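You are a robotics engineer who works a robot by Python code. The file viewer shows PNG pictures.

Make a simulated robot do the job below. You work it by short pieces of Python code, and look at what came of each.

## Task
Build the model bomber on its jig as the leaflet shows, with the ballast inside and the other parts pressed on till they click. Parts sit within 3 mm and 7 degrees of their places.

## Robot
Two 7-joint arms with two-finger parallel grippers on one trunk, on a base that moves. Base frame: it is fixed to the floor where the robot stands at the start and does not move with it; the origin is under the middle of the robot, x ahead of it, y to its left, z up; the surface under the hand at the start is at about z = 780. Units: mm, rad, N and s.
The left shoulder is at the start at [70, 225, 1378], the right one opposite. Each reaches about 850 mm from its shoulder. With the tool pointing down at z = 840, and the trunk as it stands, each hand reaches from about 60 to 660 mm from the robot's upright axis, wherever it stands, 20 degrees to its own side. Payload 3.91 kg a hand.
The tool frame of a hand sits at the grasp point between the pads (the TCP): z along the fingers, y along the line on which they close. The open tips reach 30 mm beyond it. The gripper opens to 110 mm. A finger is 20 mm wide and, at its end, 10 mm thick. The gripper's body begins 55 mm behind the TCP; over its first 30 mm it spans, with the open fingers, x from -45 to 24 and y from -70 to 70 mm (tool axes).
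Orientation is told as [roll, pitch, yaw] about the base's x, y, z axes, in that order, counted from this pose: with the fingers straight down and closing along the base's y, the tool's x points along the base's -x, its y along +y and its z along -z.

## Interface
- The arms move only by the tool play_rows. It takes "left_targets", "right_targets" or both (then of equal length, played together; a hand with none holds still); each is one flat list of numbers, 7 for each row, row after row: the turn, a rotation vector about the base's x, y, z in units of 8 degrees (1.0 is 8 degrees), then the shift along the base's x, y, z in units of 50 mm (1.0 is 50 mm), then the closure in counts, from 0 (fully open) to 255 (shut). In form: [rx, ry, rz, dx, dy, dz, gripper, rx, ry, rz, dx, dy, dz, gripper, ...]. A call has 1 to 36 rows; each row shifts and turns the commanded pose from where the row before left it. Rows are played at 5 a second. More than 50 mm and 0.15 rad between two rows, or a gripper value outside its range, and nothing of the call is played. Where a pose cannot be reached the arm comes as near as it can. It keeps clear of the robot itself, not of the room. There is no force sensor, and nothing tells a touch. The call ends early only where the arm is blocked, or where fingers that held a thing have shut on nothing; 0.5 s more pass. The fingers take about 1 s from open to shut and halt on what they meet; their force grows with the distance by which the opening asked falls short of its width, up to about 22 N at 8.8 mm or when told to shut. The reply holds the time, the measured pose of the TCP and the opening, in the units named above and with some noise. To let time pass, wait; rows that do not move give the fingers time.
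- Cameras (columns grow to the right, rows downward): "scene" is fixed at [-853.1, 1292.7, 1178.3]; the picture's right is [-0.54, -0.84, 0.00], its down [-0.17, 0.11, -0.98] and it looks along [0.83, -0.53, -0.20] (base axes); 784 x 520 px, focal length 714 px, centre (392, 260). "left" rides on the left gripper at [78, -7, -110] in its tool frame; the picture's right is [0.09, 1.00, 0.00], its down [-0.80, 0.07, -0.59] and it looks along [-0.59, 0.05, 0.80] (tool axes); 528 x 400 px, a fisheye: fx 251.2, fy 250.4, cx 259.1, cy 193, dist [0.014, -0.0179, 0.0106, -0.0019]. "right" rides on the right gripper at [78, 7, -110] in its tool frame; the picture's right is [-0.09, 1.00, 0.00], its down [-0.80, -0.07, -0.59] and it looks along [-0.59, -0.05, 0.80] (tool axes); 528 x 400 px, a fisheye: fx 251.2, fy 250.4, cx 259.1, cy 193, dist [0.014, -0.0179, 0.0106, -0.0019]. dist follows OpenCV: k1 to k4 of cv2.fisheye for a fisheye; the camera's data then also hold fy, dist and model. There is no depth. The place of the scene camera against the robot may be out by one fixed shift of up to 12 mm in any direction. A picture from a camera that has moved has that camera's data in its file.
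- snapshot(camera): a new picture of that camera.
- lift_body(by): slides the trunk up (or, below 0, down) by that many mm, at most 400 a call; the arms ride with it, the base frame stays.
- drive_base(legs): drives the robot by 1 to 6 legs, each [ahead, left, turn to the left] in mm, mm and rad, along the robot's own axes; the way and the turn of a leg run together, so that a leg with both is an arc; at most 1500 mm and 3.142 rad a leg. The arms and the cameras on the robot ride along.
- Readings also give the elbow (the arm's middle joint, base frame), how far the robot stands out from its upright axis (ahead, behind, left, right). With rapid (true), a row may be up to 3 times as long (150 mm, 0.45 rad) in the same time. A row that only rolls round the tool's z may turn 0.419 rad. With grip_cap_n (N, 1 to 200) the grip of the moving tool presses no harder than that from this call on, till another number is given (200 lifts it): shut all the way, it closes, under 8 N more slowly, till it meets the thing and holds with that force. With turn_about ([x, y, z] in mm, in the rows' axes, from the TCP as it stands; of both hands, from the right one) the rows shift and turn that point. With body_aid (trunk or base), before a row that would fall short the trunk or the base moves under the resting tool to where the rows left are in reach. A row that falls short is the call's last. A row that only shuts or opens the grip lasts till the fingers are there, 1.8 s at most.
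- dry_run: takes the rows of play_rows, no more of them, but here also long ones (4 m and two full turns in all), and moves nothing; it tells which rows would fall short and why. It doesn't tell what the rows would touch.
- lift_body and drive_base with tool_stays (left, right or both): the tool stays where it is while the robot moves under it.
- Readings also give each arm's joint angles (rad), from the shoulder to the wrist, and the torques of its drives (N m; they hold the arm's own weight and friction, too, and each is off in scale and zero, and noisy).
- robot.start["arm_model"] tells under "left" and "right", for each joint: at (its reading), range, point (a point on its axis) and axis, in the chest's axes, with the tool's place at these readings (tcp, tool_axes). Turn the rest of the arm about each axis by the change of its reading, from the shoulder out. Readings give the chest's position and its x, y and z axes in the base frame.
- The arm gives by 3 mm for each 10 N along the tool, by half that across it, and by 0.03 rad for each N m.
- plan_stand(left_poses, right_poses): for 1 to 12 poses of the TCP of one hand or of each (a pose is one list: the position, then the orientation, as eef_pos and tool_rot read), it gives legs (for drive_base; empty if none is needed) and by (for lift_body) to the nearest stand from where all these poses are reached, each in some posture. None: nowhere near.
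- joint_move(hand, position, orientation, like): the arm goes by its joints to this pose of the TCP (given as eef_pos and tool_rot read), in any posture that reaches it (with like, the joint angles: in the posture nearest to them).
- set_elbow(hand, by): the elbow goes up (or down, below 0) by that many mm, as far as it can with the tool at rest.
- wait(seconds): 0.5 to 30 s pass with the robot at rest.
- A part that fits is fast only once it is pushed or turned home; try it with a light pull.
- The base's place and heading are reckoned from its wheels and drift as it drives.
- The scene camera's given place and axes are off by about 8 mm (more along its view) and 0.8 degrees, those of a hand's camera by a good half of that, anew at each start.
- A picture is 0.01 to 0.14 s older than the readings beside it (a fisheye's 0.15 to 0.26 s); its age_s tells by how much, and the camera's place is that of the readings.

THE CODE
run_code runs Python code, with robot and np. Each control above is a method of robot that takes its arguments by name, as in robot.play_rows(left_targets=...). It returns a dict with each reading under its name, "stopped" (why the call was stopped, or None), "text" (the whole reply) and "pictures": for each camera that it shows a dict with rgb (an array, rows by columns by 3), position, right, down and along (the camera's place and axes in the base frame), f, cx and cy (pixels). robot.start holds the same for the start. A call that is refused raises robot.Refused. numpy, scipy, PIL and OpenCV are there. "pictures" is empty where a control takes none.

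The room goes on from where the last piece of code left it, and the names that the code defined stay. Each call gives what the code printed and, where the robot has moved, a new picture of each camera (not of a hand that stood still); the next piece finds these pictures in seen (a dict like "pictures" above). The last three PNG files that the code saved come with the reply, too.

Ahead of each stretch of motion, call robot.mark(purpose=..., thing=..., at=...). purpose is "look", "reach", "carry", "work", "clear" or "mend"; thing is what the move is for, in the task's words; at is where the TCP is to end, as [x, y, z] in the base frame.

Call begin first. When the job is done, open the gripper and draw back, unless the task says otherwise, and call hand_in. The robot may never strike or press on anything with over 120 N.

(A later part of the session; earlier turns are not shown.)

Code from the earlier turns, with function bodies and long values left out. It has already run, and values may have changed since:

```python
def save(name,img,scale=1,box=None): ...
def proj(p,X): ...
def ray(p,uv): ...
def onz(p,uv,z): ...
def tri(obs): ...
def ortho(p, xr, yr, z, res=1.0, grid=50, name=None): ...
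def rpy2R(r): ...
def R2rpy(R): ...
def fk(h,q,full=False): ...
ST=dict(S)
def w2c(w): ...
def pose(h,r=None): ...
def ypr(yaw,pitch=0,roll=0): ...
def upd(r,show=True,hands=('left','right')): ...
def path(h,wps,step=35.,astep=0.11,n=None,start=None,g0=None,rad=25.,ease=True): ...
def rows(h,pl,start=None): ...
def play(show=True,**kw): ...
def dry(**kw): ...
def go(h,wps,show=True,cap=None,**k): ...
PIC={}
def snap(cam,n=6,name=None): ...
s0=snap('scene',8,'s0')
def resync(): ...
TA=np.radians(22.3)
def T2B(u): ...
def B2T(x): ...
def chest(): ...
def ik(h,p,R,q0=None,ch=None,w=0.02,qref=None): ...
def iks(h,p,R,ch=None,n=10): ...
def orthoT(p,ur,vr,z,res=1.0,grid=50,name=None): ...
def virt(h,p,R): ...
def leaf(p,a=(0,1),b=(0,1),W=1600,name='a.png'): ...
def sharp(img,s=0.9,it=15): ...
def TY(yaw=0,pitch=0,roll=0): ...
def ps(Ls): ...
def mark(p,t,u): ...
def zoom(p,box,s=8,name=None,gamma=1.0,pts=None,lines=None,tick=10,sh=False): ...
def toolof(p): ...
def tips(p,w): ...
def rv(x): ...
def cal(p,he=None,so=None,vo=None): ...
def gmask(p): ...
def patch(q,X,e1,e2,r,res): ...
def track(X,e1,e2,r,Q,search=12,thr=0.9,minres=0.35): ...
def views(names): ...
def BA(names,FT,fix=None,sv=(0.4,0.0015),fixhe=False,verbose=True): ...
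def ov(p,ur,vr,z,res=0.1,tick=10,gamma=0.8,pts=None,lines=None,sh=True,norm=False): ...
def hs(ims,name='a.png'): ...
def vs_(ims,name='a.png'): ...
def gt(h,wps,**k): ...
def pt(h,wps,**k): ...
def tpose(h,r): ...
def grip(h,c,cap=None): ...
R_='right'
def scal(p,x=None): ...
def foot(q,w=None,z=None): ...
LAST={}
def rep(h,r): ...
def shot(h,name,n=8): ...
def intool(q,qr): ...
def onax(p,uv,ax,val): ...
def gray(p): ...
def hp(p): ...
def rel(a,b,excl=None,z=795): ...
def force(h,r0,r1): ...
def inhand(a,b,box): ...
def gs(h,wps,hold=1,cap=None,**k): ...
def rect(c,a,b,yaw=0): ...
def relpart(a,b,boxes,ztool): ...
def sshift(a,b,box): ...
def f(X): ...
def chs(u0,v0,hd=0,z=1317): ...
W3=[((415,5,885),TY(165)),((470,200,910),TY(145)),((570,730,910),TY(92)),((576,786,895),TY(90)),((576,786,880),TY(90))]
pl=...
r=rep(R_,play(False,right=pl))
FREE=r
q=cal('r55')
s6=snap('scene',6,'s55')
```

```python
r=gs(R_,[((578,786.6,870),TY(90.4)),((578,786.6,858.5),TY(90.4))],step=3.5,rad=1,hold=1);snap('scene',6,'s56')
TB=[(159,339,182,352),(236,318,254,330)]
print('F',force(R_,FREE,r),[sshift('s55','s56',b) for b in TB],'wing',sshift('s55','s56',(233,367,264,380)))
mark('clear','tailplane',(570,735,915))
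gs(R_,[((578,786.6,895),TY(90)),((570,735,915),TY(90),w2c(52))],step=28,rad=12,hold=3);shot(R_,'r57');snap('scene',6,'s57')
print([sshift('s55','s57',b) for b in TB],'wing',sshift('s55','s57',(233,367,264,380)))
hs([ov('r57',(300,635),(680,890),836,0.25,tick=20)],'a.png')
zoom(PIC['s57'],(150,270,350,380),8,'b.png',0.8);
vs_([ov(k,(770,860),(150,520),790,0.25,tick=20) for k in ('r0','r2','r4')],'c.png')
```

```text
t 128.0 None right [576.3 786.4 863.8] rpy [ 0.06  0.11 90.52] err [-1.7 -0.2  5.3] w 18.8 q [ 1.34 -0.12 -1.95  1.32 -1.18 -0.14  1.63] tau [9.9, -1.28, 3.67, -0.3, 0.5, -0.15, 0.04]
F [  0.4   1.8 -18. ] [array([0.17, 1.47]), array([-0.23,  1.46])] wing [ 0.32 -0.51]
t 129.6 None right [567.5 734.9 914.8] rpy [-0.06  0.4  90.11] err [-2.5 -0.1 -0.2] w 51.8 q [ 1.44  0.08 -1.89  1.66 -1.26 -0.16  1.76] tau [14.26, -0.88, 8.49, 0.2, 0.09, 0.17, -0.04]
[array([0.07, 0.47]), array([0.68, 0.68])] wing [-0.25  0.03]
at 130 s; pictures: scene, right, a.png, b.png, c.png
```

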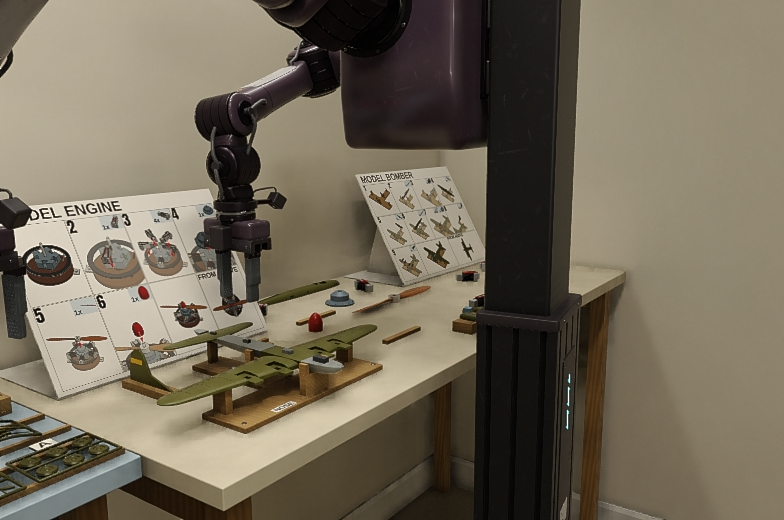

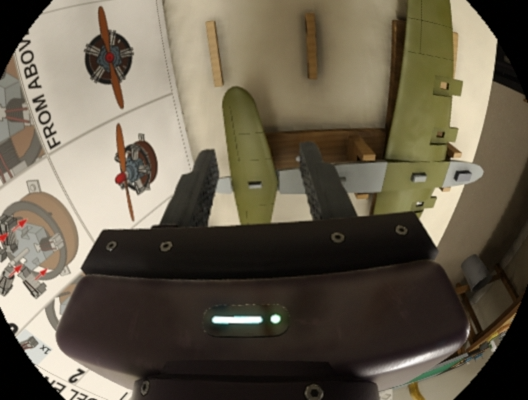

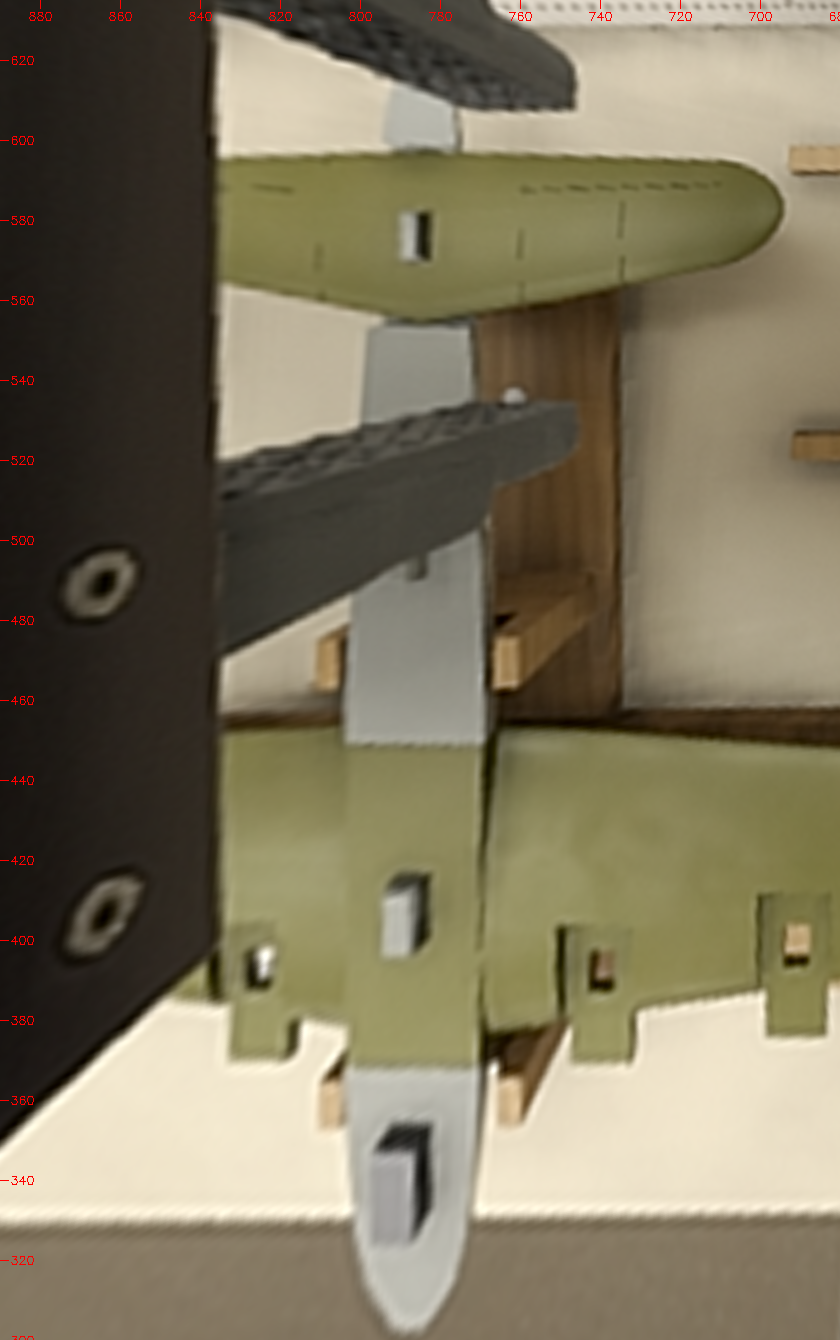

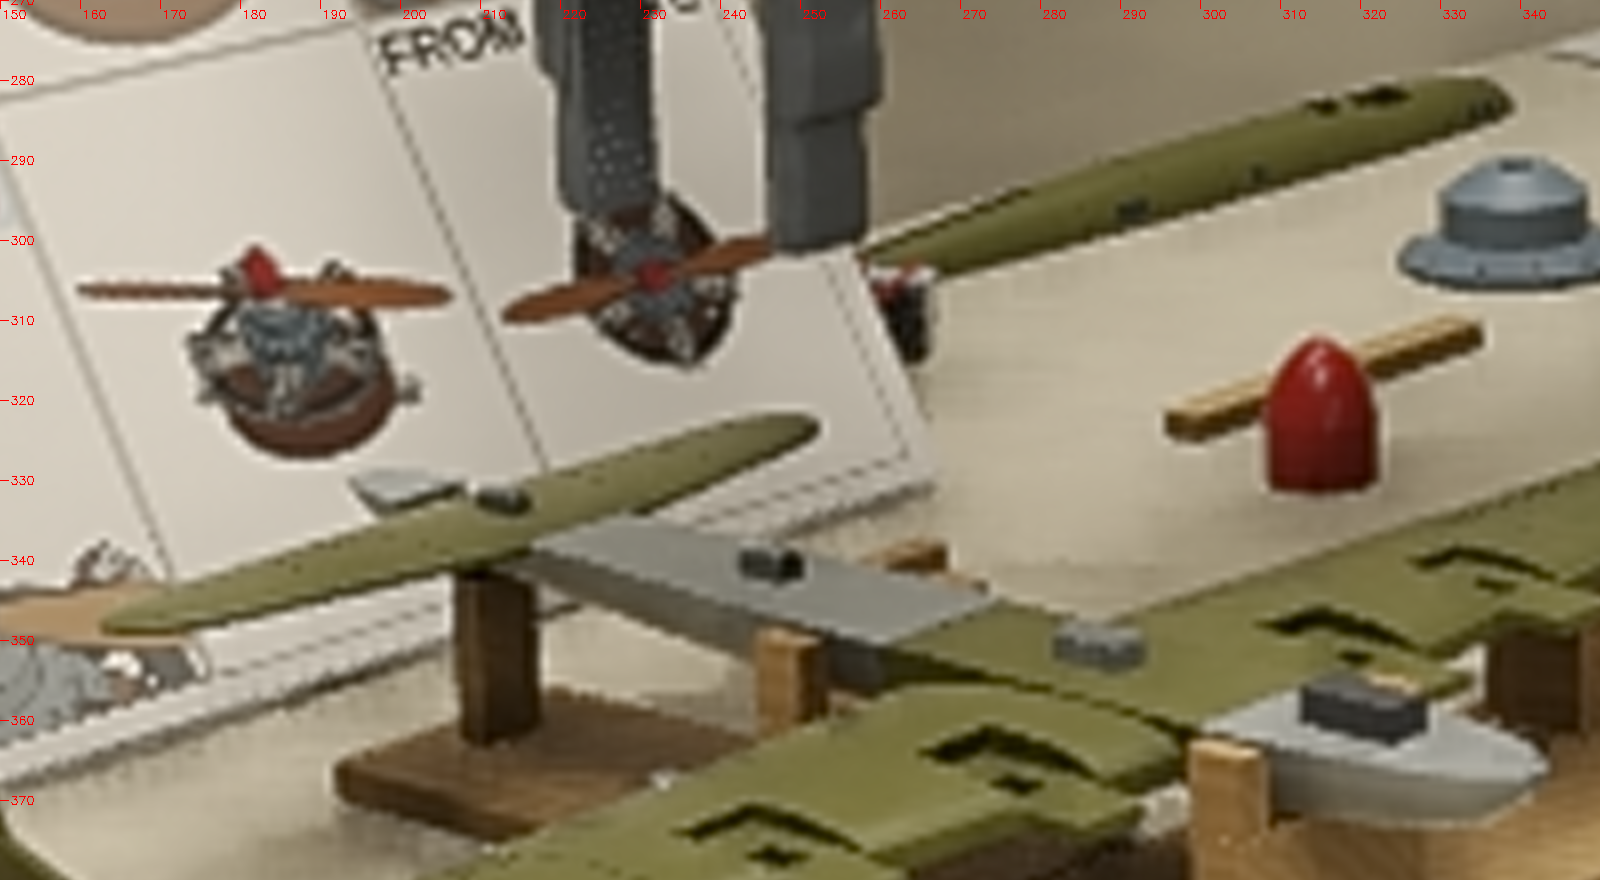

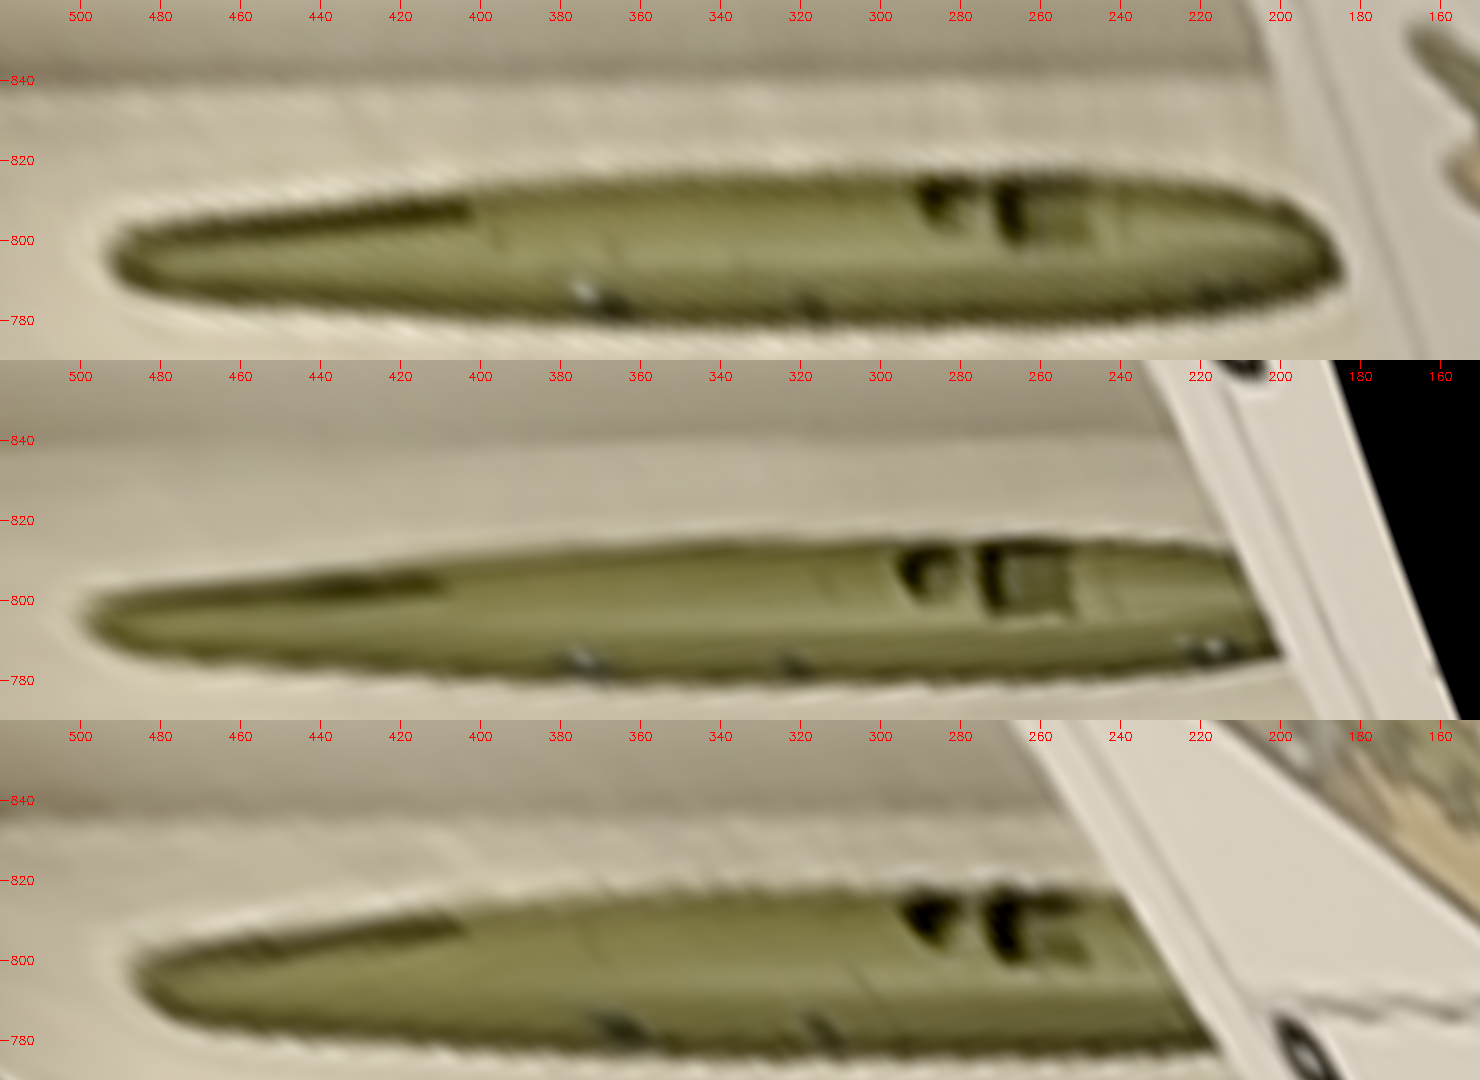

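```python
q=scal(s0)
g=s0['rgb'].mean(2)
for y in (80,120,150): print(y,(g[y-8:y+8,432:450].mean(0)).round(0))
print('corner',onax(q,[(441,100)],1,-383).round(),onax(q,[(441,100)],1,-370).round())
print('skirting top',onz(q,[(400,476.5),(433,452),(370,499)],95).round(),onz(q,[(400,476.5),(433,452),(370,499)],100).round())
vs_([ov(k,(760,900),(150,620),780,0.3,tick=20,norm=True) for k in ('r2','r3','r0')],'c.png')
# gripper width from the other hand's camera
ql=cal('l14');qr=cal('r14');o=intool(qr,ql)
zoom(PIC['r14'],(400,20,528,150),9,'a.png',0.5,lines=[proj(o,np.array([(x,-56,z) for x,z in ((22,-68),(22,-85),(-22,-85),(-22,-68),(22,-68))],float)),proj(o,np.array([(x,-58,z) for x,z in ((24,-85),(24,-120),(-24,-120),(-24,-85),(24,-85))],float))])
o=intool(qr,qr)
print('rail',onax(o,[(103,229),(79,266),(413,211),(440,254)],0,22).round(1),'body',onax(o,[(56,333),(468,325),(82,279),(438,262)],0,23).round(1))
```

```text
80 [118. 118. 117. 115. 112. 108. 107. 105. 103. 114. 116. 119. 121. 123. 128. 131. 133. 135.]
120 [116. 116. 115. 112. 110. 104. 103.  99. 102. 114. 116. 118. 120. 122. 126. 129. 131. 132.]
150 [114. 113. 112. 109. 105. 104. 102.  99. 102. 106. 109. 112. 114. 121. 123. 126. 128. 129.]
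corner [[ 858. -383. 1229.]] [[ 850. -370. 1228.]]
skirting top [[ 852. -163.   95.]
 [ 857. -362.   95.]
 [ 848.   -4.   95.]] [[ 847. -156.  100.]
 [ 851. -354.  100.]
 [ 842.    3.  100.]]
rail [[ 22.  -57.3 -54.8]
 [ 22.  -58.8 -73.6]
 [ 22.   57.7 -55. ]
 [ 22.   58.  -75.4]] body [[  23.   -53.9  -99.8]
 [  23.    54.8 -100. ]
 [  23.   -53.1  -79.4]
 [  23.    54.8  -78.8]]
at 130 s; pictures: c.png, a.png
```

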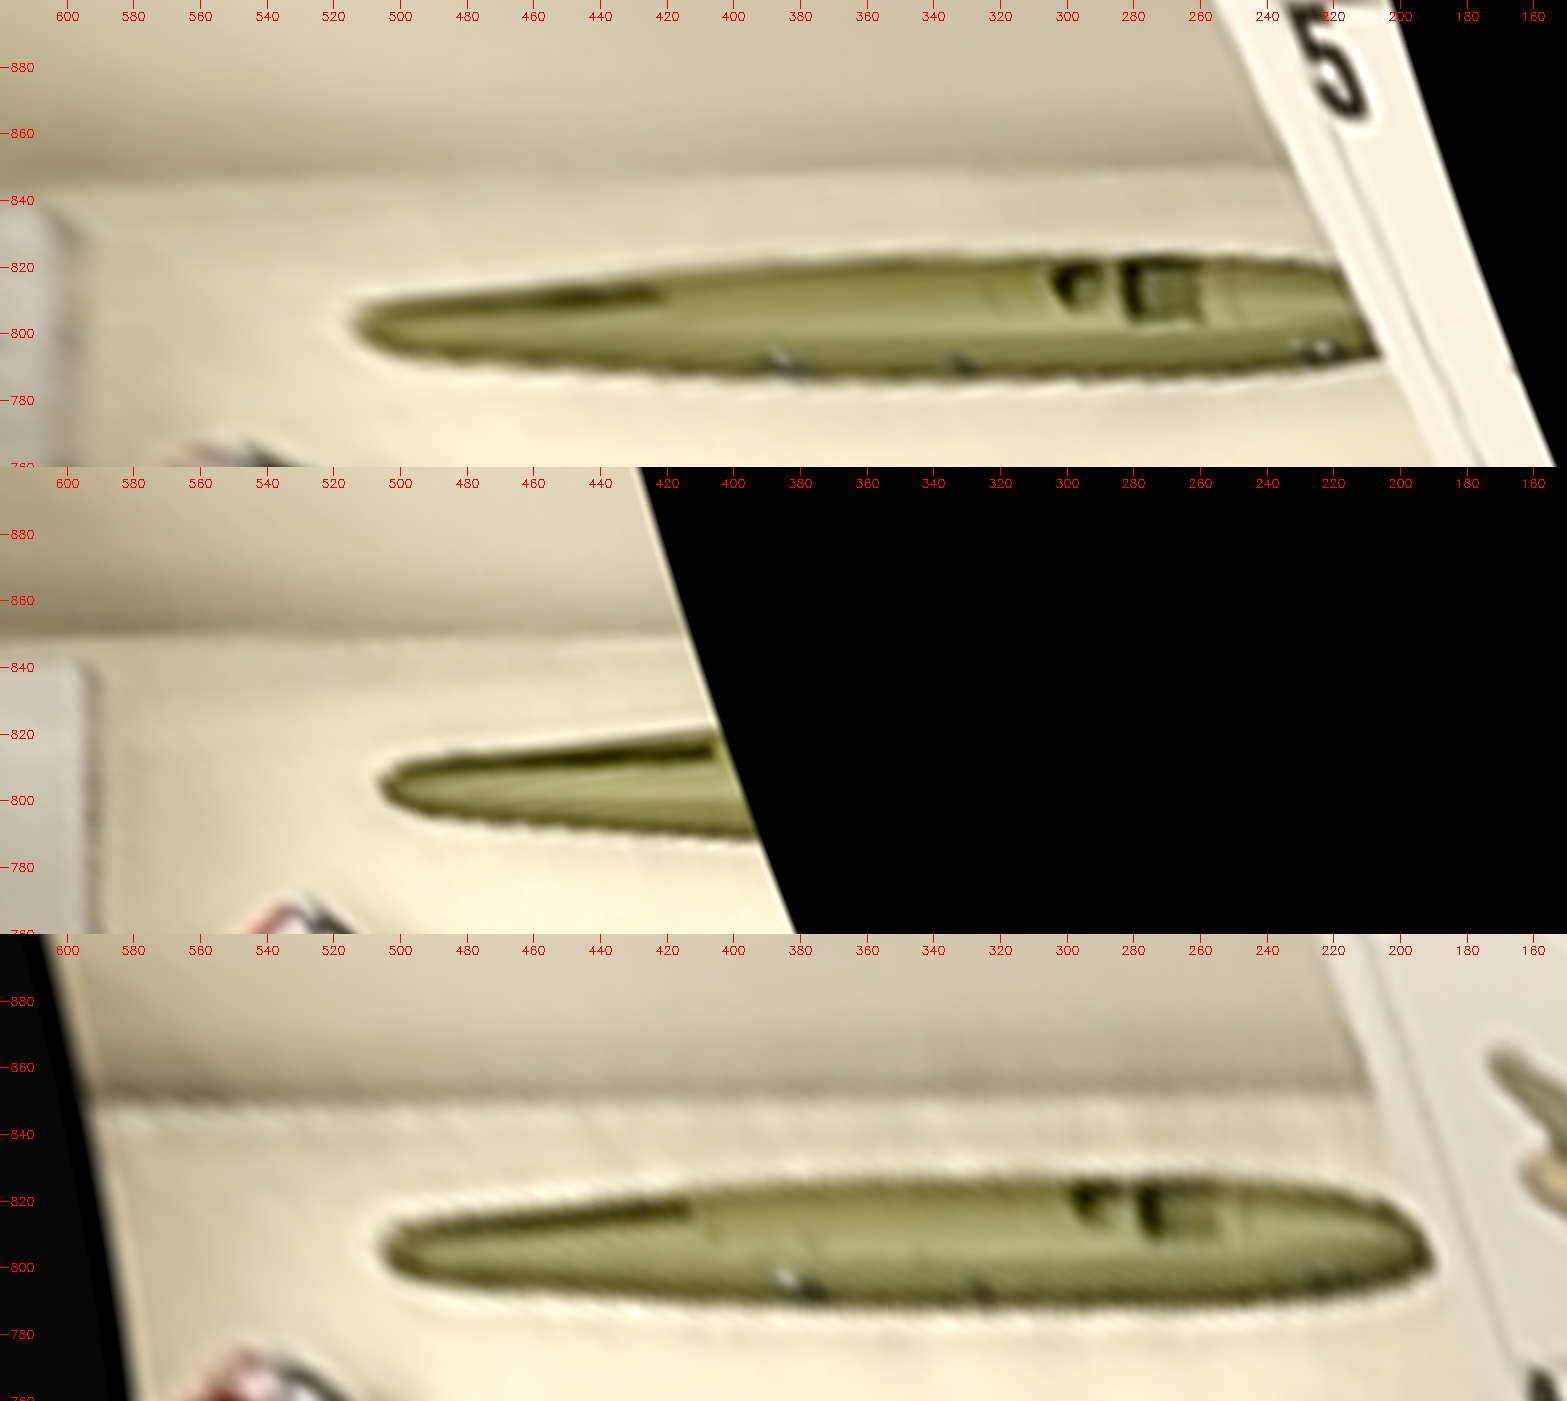

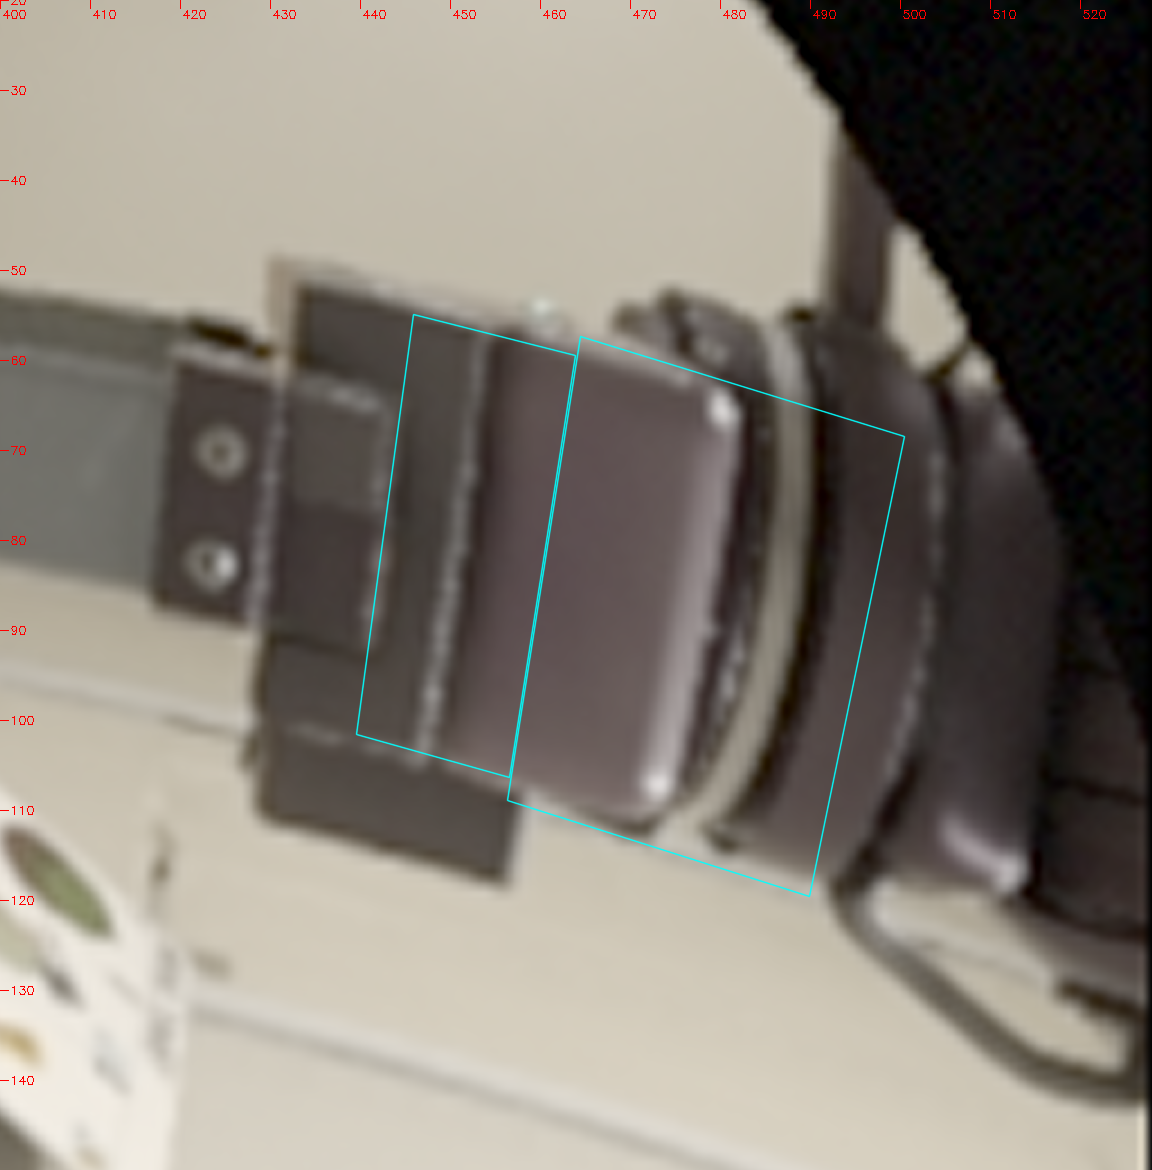

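```python
mark('reach','upper fuselage half',(783,335,812))
W4=[((615,500,910),TY(90),w2c(84)),((765,337,880),TY(90)),((772,337,845),TY(90))]
d=dry(right=pt(R_,W4+[((785,337,811),TY(90))],step=42))
if 'every row' in d['text']:
    r=gs(R_,W4,step=36,rad=25,hold=4);shot(R_,'r58');q=cal('r58');print(q['t'],np.degrees(R2rpy(q['R'])),r['stands out']);FREE=r
    vs_([ov('r58',(715,875),(215,450),780,0.15,lines=foot(q))],'a.png')
```

```text
every row is in reach
t 133.7 None right [770.  334.4 844.6] rpy [ 0.06  0.29 90.11] err [-2.  -2.6 -0.4] w 83.6 q [ 1.48  0.89 -2.18  1.32 -0.9   0.09  0.66] tau [15.48, 1.9, 7.02, -1.42, 0.04, 0.05, -0.03]
[769.8034968  334.36290745 844.26234035] [ 0.00707879  0.24656114 90.13372916] [550.0, 265.0, 581.0, 523.0]
at 134 s; pictures: scene, right, a.png
```

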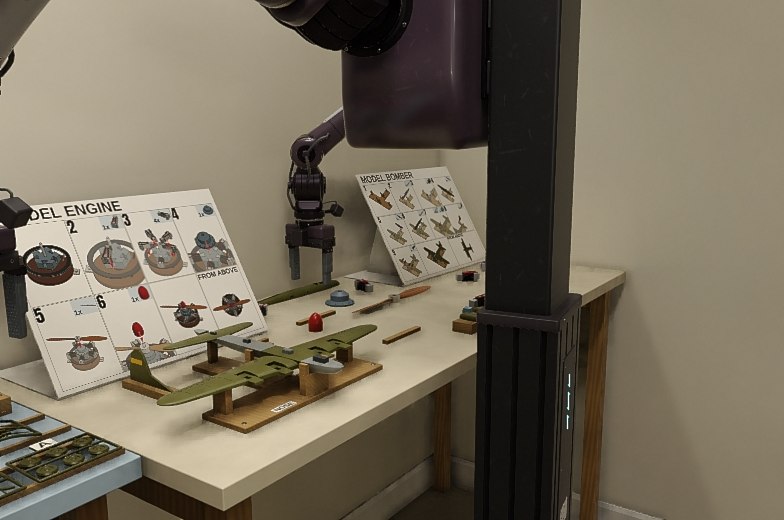

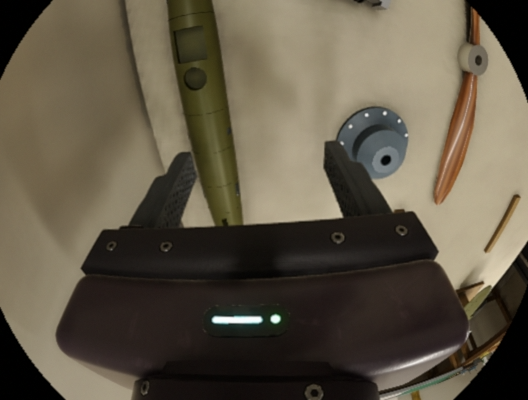

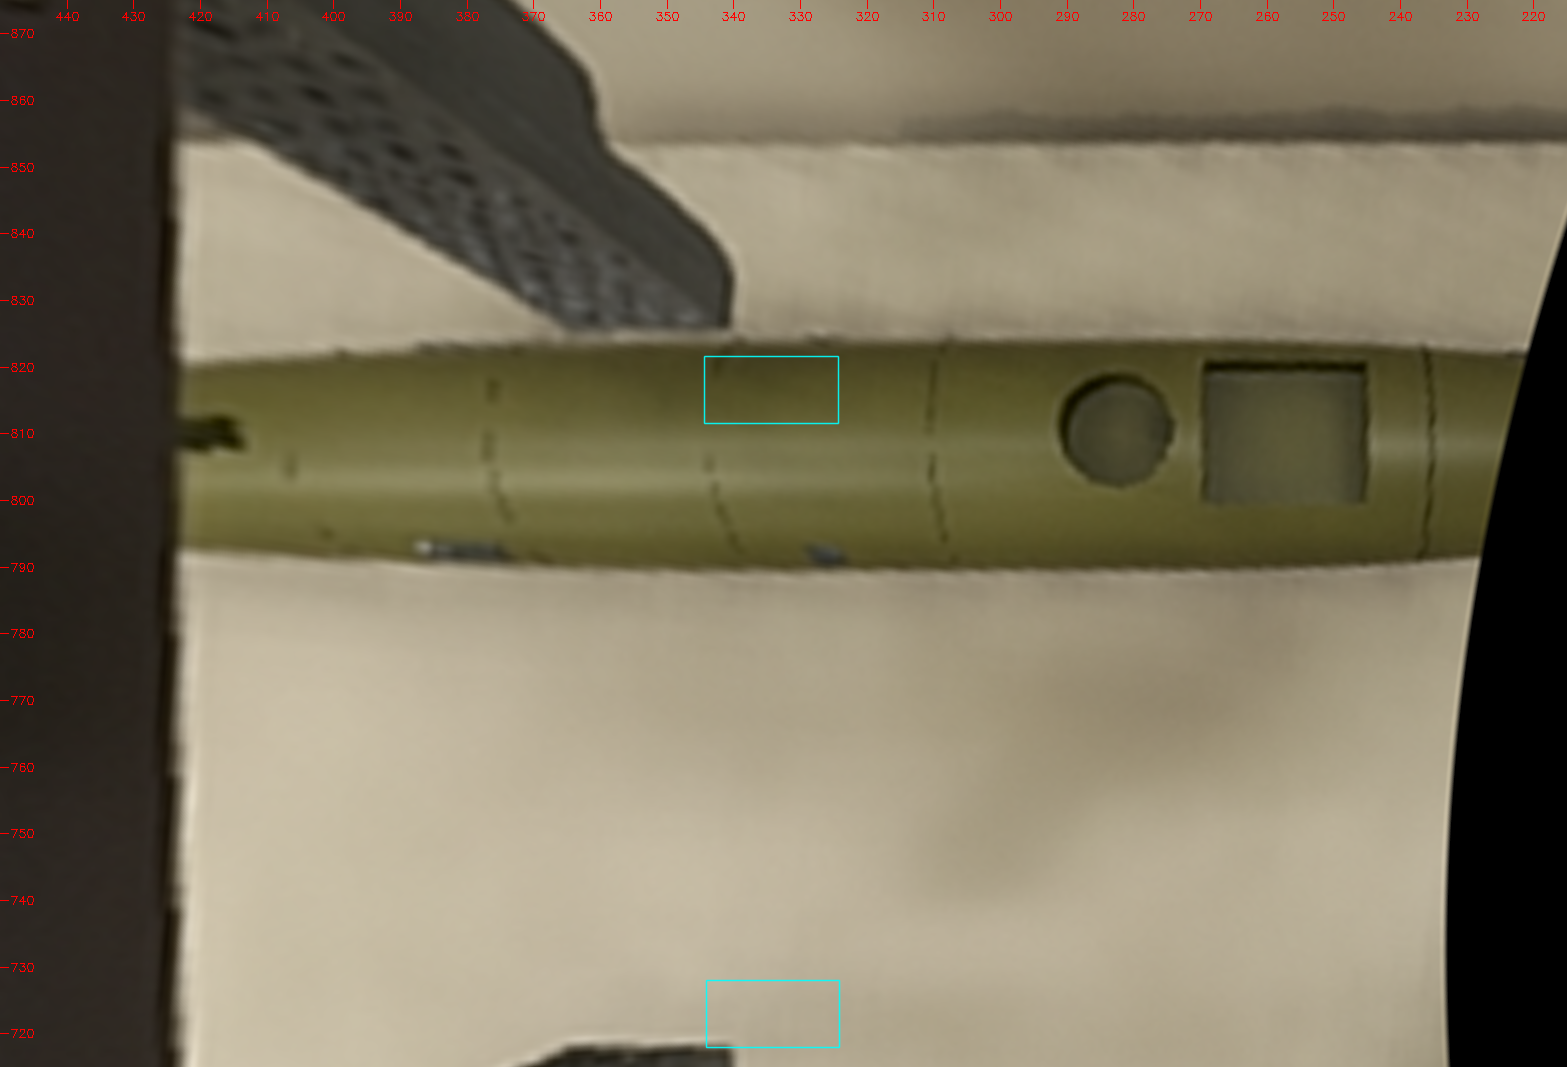

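```python
r=gs(R_,[((789.5,336.5,836),TY(90)),((789.5,336.5,812.3),TY(90))],step=10,rad=4,hold=3);shot(R_,'r59',6);print(force(R_,FREE,r))
q=cal('r59');uv=proj(q,(806.7,325,795)).astype(int);a=q['rgb'][uv[1]-3:uv[1]+3,uv[0]-3:uv[0]+3].mean((0,1));print(a)
if a[2]<0.72*a[0] and not r['stopped']:
    grip(R_,255,cap=6);grip(R_,255,cap=200);shot(R_,'r60');q=cal('r60');print(q['t'],np.degrees(R2rpy(q['R'])))
vs_([ov(k,(755,840),(225,410),780,0.125,lines=foot(q)) for k in ('r59','r60')],'a.png')
```

```text
t 135.6 None right [788.1 334.6 810.5] rpy [ 0.06  0.29 90.11] err [-1.4 -1.9 -1.8] w 83.6 q [ 1.38  0.79 -2.17  1.14 -0.84  0.15  0.63] tau [16.62, 2.47, 6.29, -1.95, 0.07, 0.1, -0.03]
[ 0.2 -1.   1.1]
[61.26852  57.52778  26.583332]
t 139.8 None right [787.8 334.8 810.4] rpy [-0.06  0.29 90.11] err [-1.7 -1.7 -1.9] w 32.9 q [ 1.38  0.79 -2.16  1.14 -0.84  0.15  0.63] tau [16.68, 1.75, 6.3, -1.95, 0.1, 0.09, -0.03]
t 140.6 None right [788.3 334.7 810.4] rpy [-0.06  0.4  90.11] err [-1.2 -1.8 -1.9] w 32.3 q [ 1.38  0.79 -2.16  1.14 -0.84  0.15  0.63] tau [16.62, 1.74, 6.35, -2.02, 0.09, 0.07, -0.01]
[788.17632763 334.62402246 811.13430644] [-0.07190168  0.28964392 90.07861212]
at 141 s; pictures: scene, right, a.png
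```

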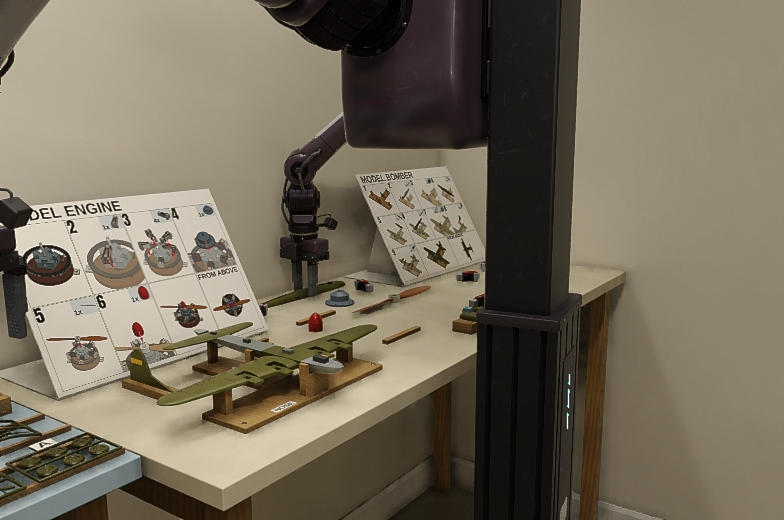

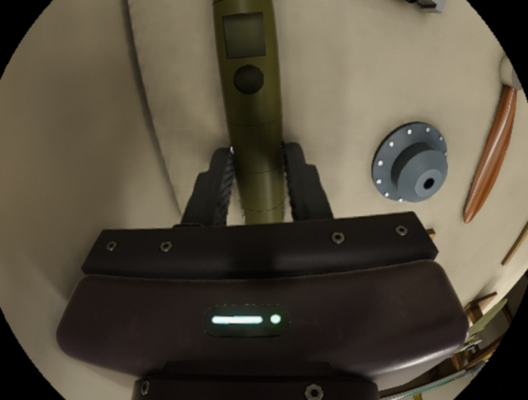

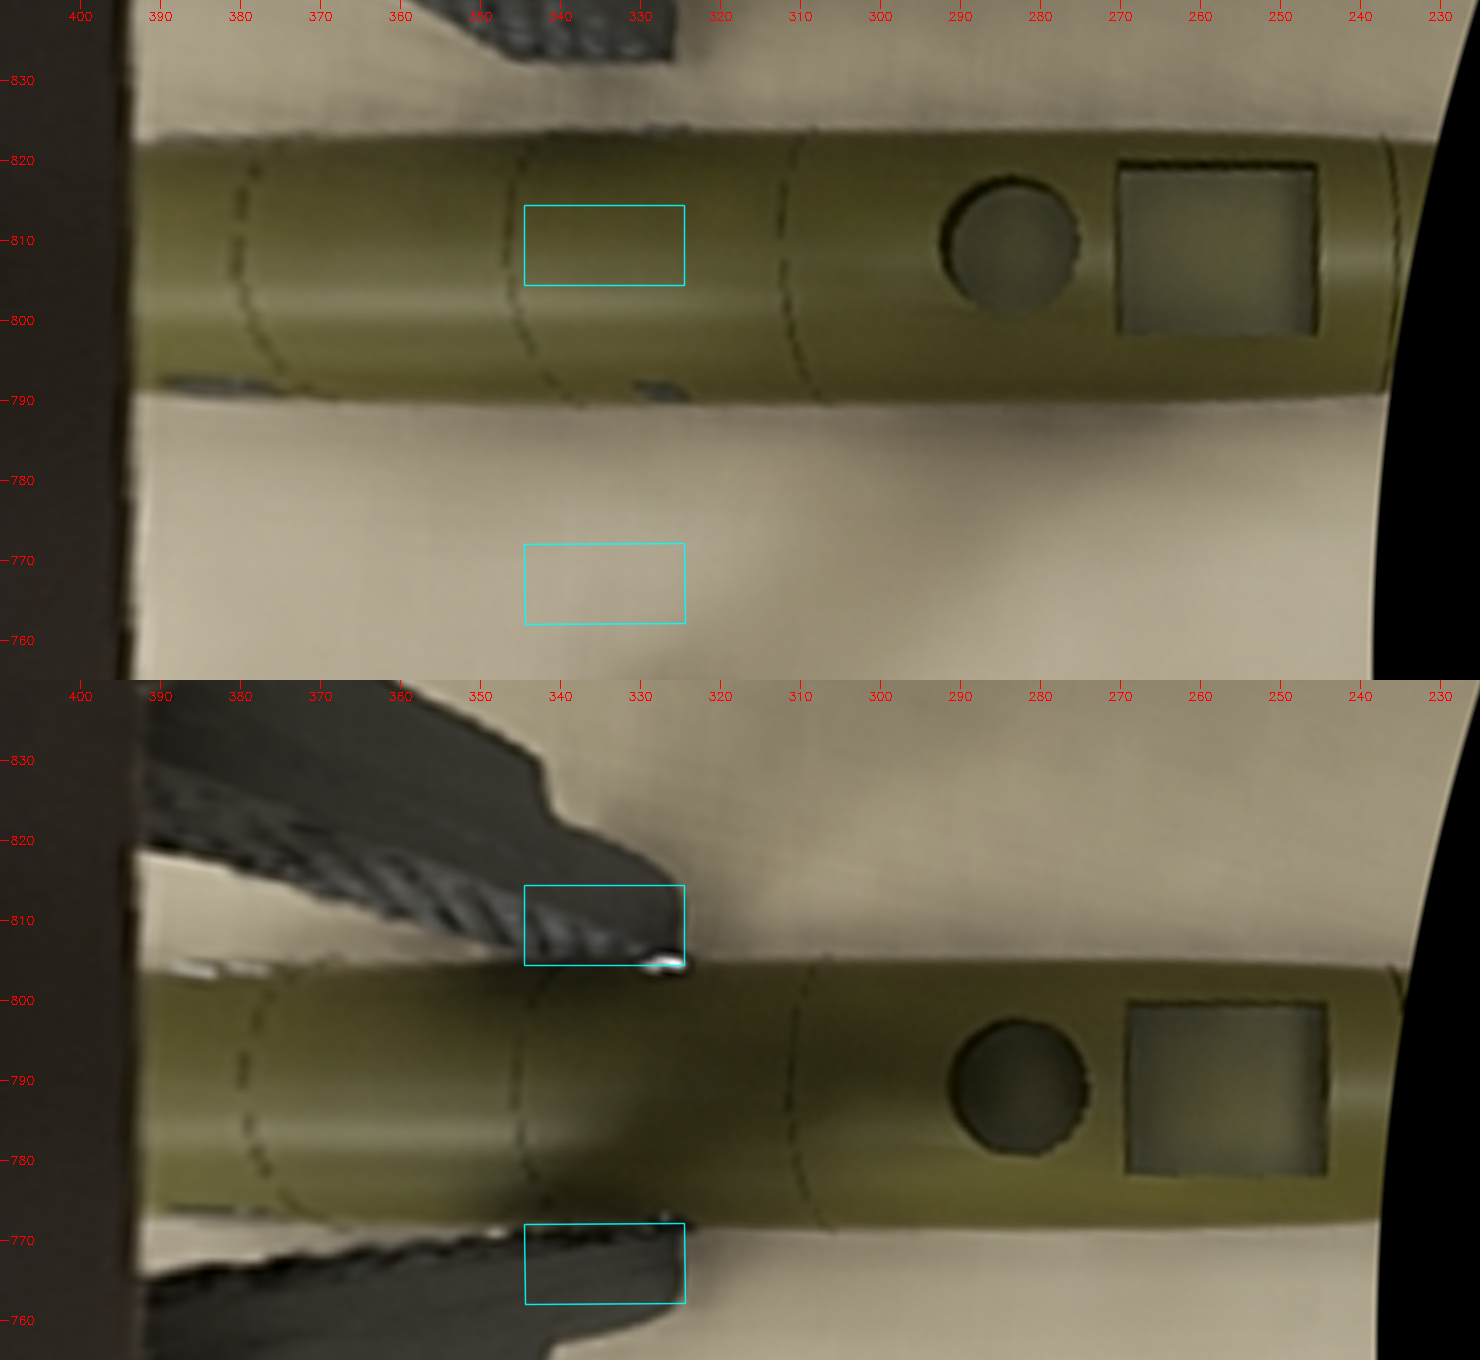

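```python
mark('carry','upper fuselage half',(448,785.5,867))
r=gs(R_,[((786,337,870),TY(90)),((700,340,910),TY(90))],step=28,rad=20,hold=1);shot(R_,'r61',4)
inhand('r60','r61',(220,8,270,98))
if r['right_gripper_width']>31 and not r['stopped']:
    c=B2T(ST['chest position']);hd=np.arctan2(ST['chest axes'][0][1],ST['chest axes'][0][0])-TA
    d=rv([0,0,-hd/2])@np.array([28-c[0],765-c[1],0]);print(d,hd)
    r=robot.drive_base(legs=[[float(d[0]),float(d[1]),float(-hd)]]);upd(r,False);resync();STAND=6;LAST['r']=r
    print(r['time'],r['stopped'],B2T(r['chest position']),r['robot x, y, heading'],B2T(r['right_eef_pos']),np.degrees(r['right_tool_rot']))
    W5=[((445,690,915),TY(0)),((448,785.5,895),TY(0)),((448,785.5,862),TY(0))]
    dry(right=pt(R_,W5,step=40))
```

```text
t 142.4 None right [701.  339.9 908.4] rpy [-0.06  0.4  90.11] err [ 1.  -0.1 -1.6] w 32.3 q [ 1.6   1.18 -2.09  1.75 -1.08 -0.08  0.73] tau [12.01, -0.31, 8.19, -0.49, 0.03, 0.18, -0.01]
part in picture moved [-0.16  0.02] 0.86
[-179.75250561  156.09489237    0.        ] 0.18364928716789075
144.8 None [  28.97695641  764.80445605 1316.4       ] [-267.6, 716.2, 0.382] [447.39019145 394.32685249 909.8       ] [ -0.11459156   0.2864789  101.5281213 ]
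every row is in reach
at 145 s; pictures: scene, right, left
```

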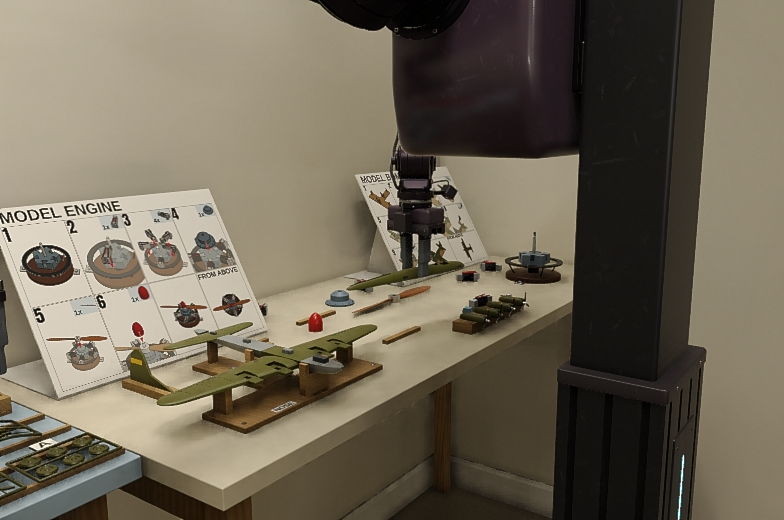

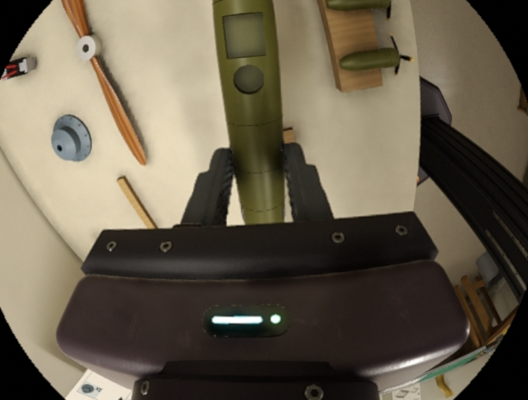

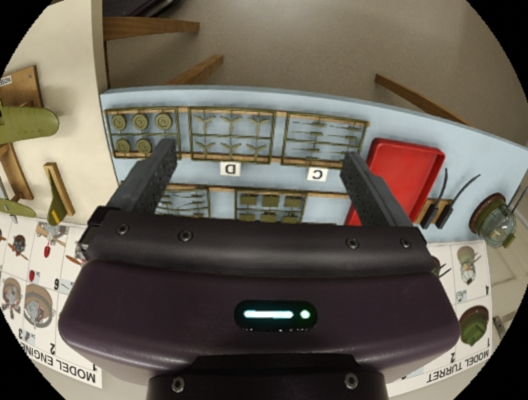

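```python
snap('scene',8,'s61')
r=gs(R_,[((445,690,912),TY(3)),((448,785.5,897),TY(0)),((448,785.5,879),TY(0))],step=34,rad=12,hold=4);shot(R_,'r62');q=cal('r62');print(q['t'],np.degrees(R2rpy(q['R'])));FREE=r
hs([ov('r62',(335,520),(680,890),830,0.16),ov('r62',(335,520),(755,815),q['t'][2]-30.6,0.16)],'a.png')
snap('scene',8,'s62');zoom(PIC['s62'],(185,305,355,385),10,'b.png',0.7);
```

```text
t 149.0 None right [444.6 785.3 880.1] rpy [-0.11  0.    0.16] err [-3.4 -0.2  1.1] w 32.3 q [ 1.31  0.13 -1.8   1.43 -1.27 -0.23  2.86] tau [16.43, -0.8, 8.52, 1.11, 0.11, 0.16, -0.05]
[445.35609774 784.95275982 880.42733692] [-0.10221329 -0.01599436  0.15386468]
at 149 s; pictures: scene, right, a.png, b.png
```

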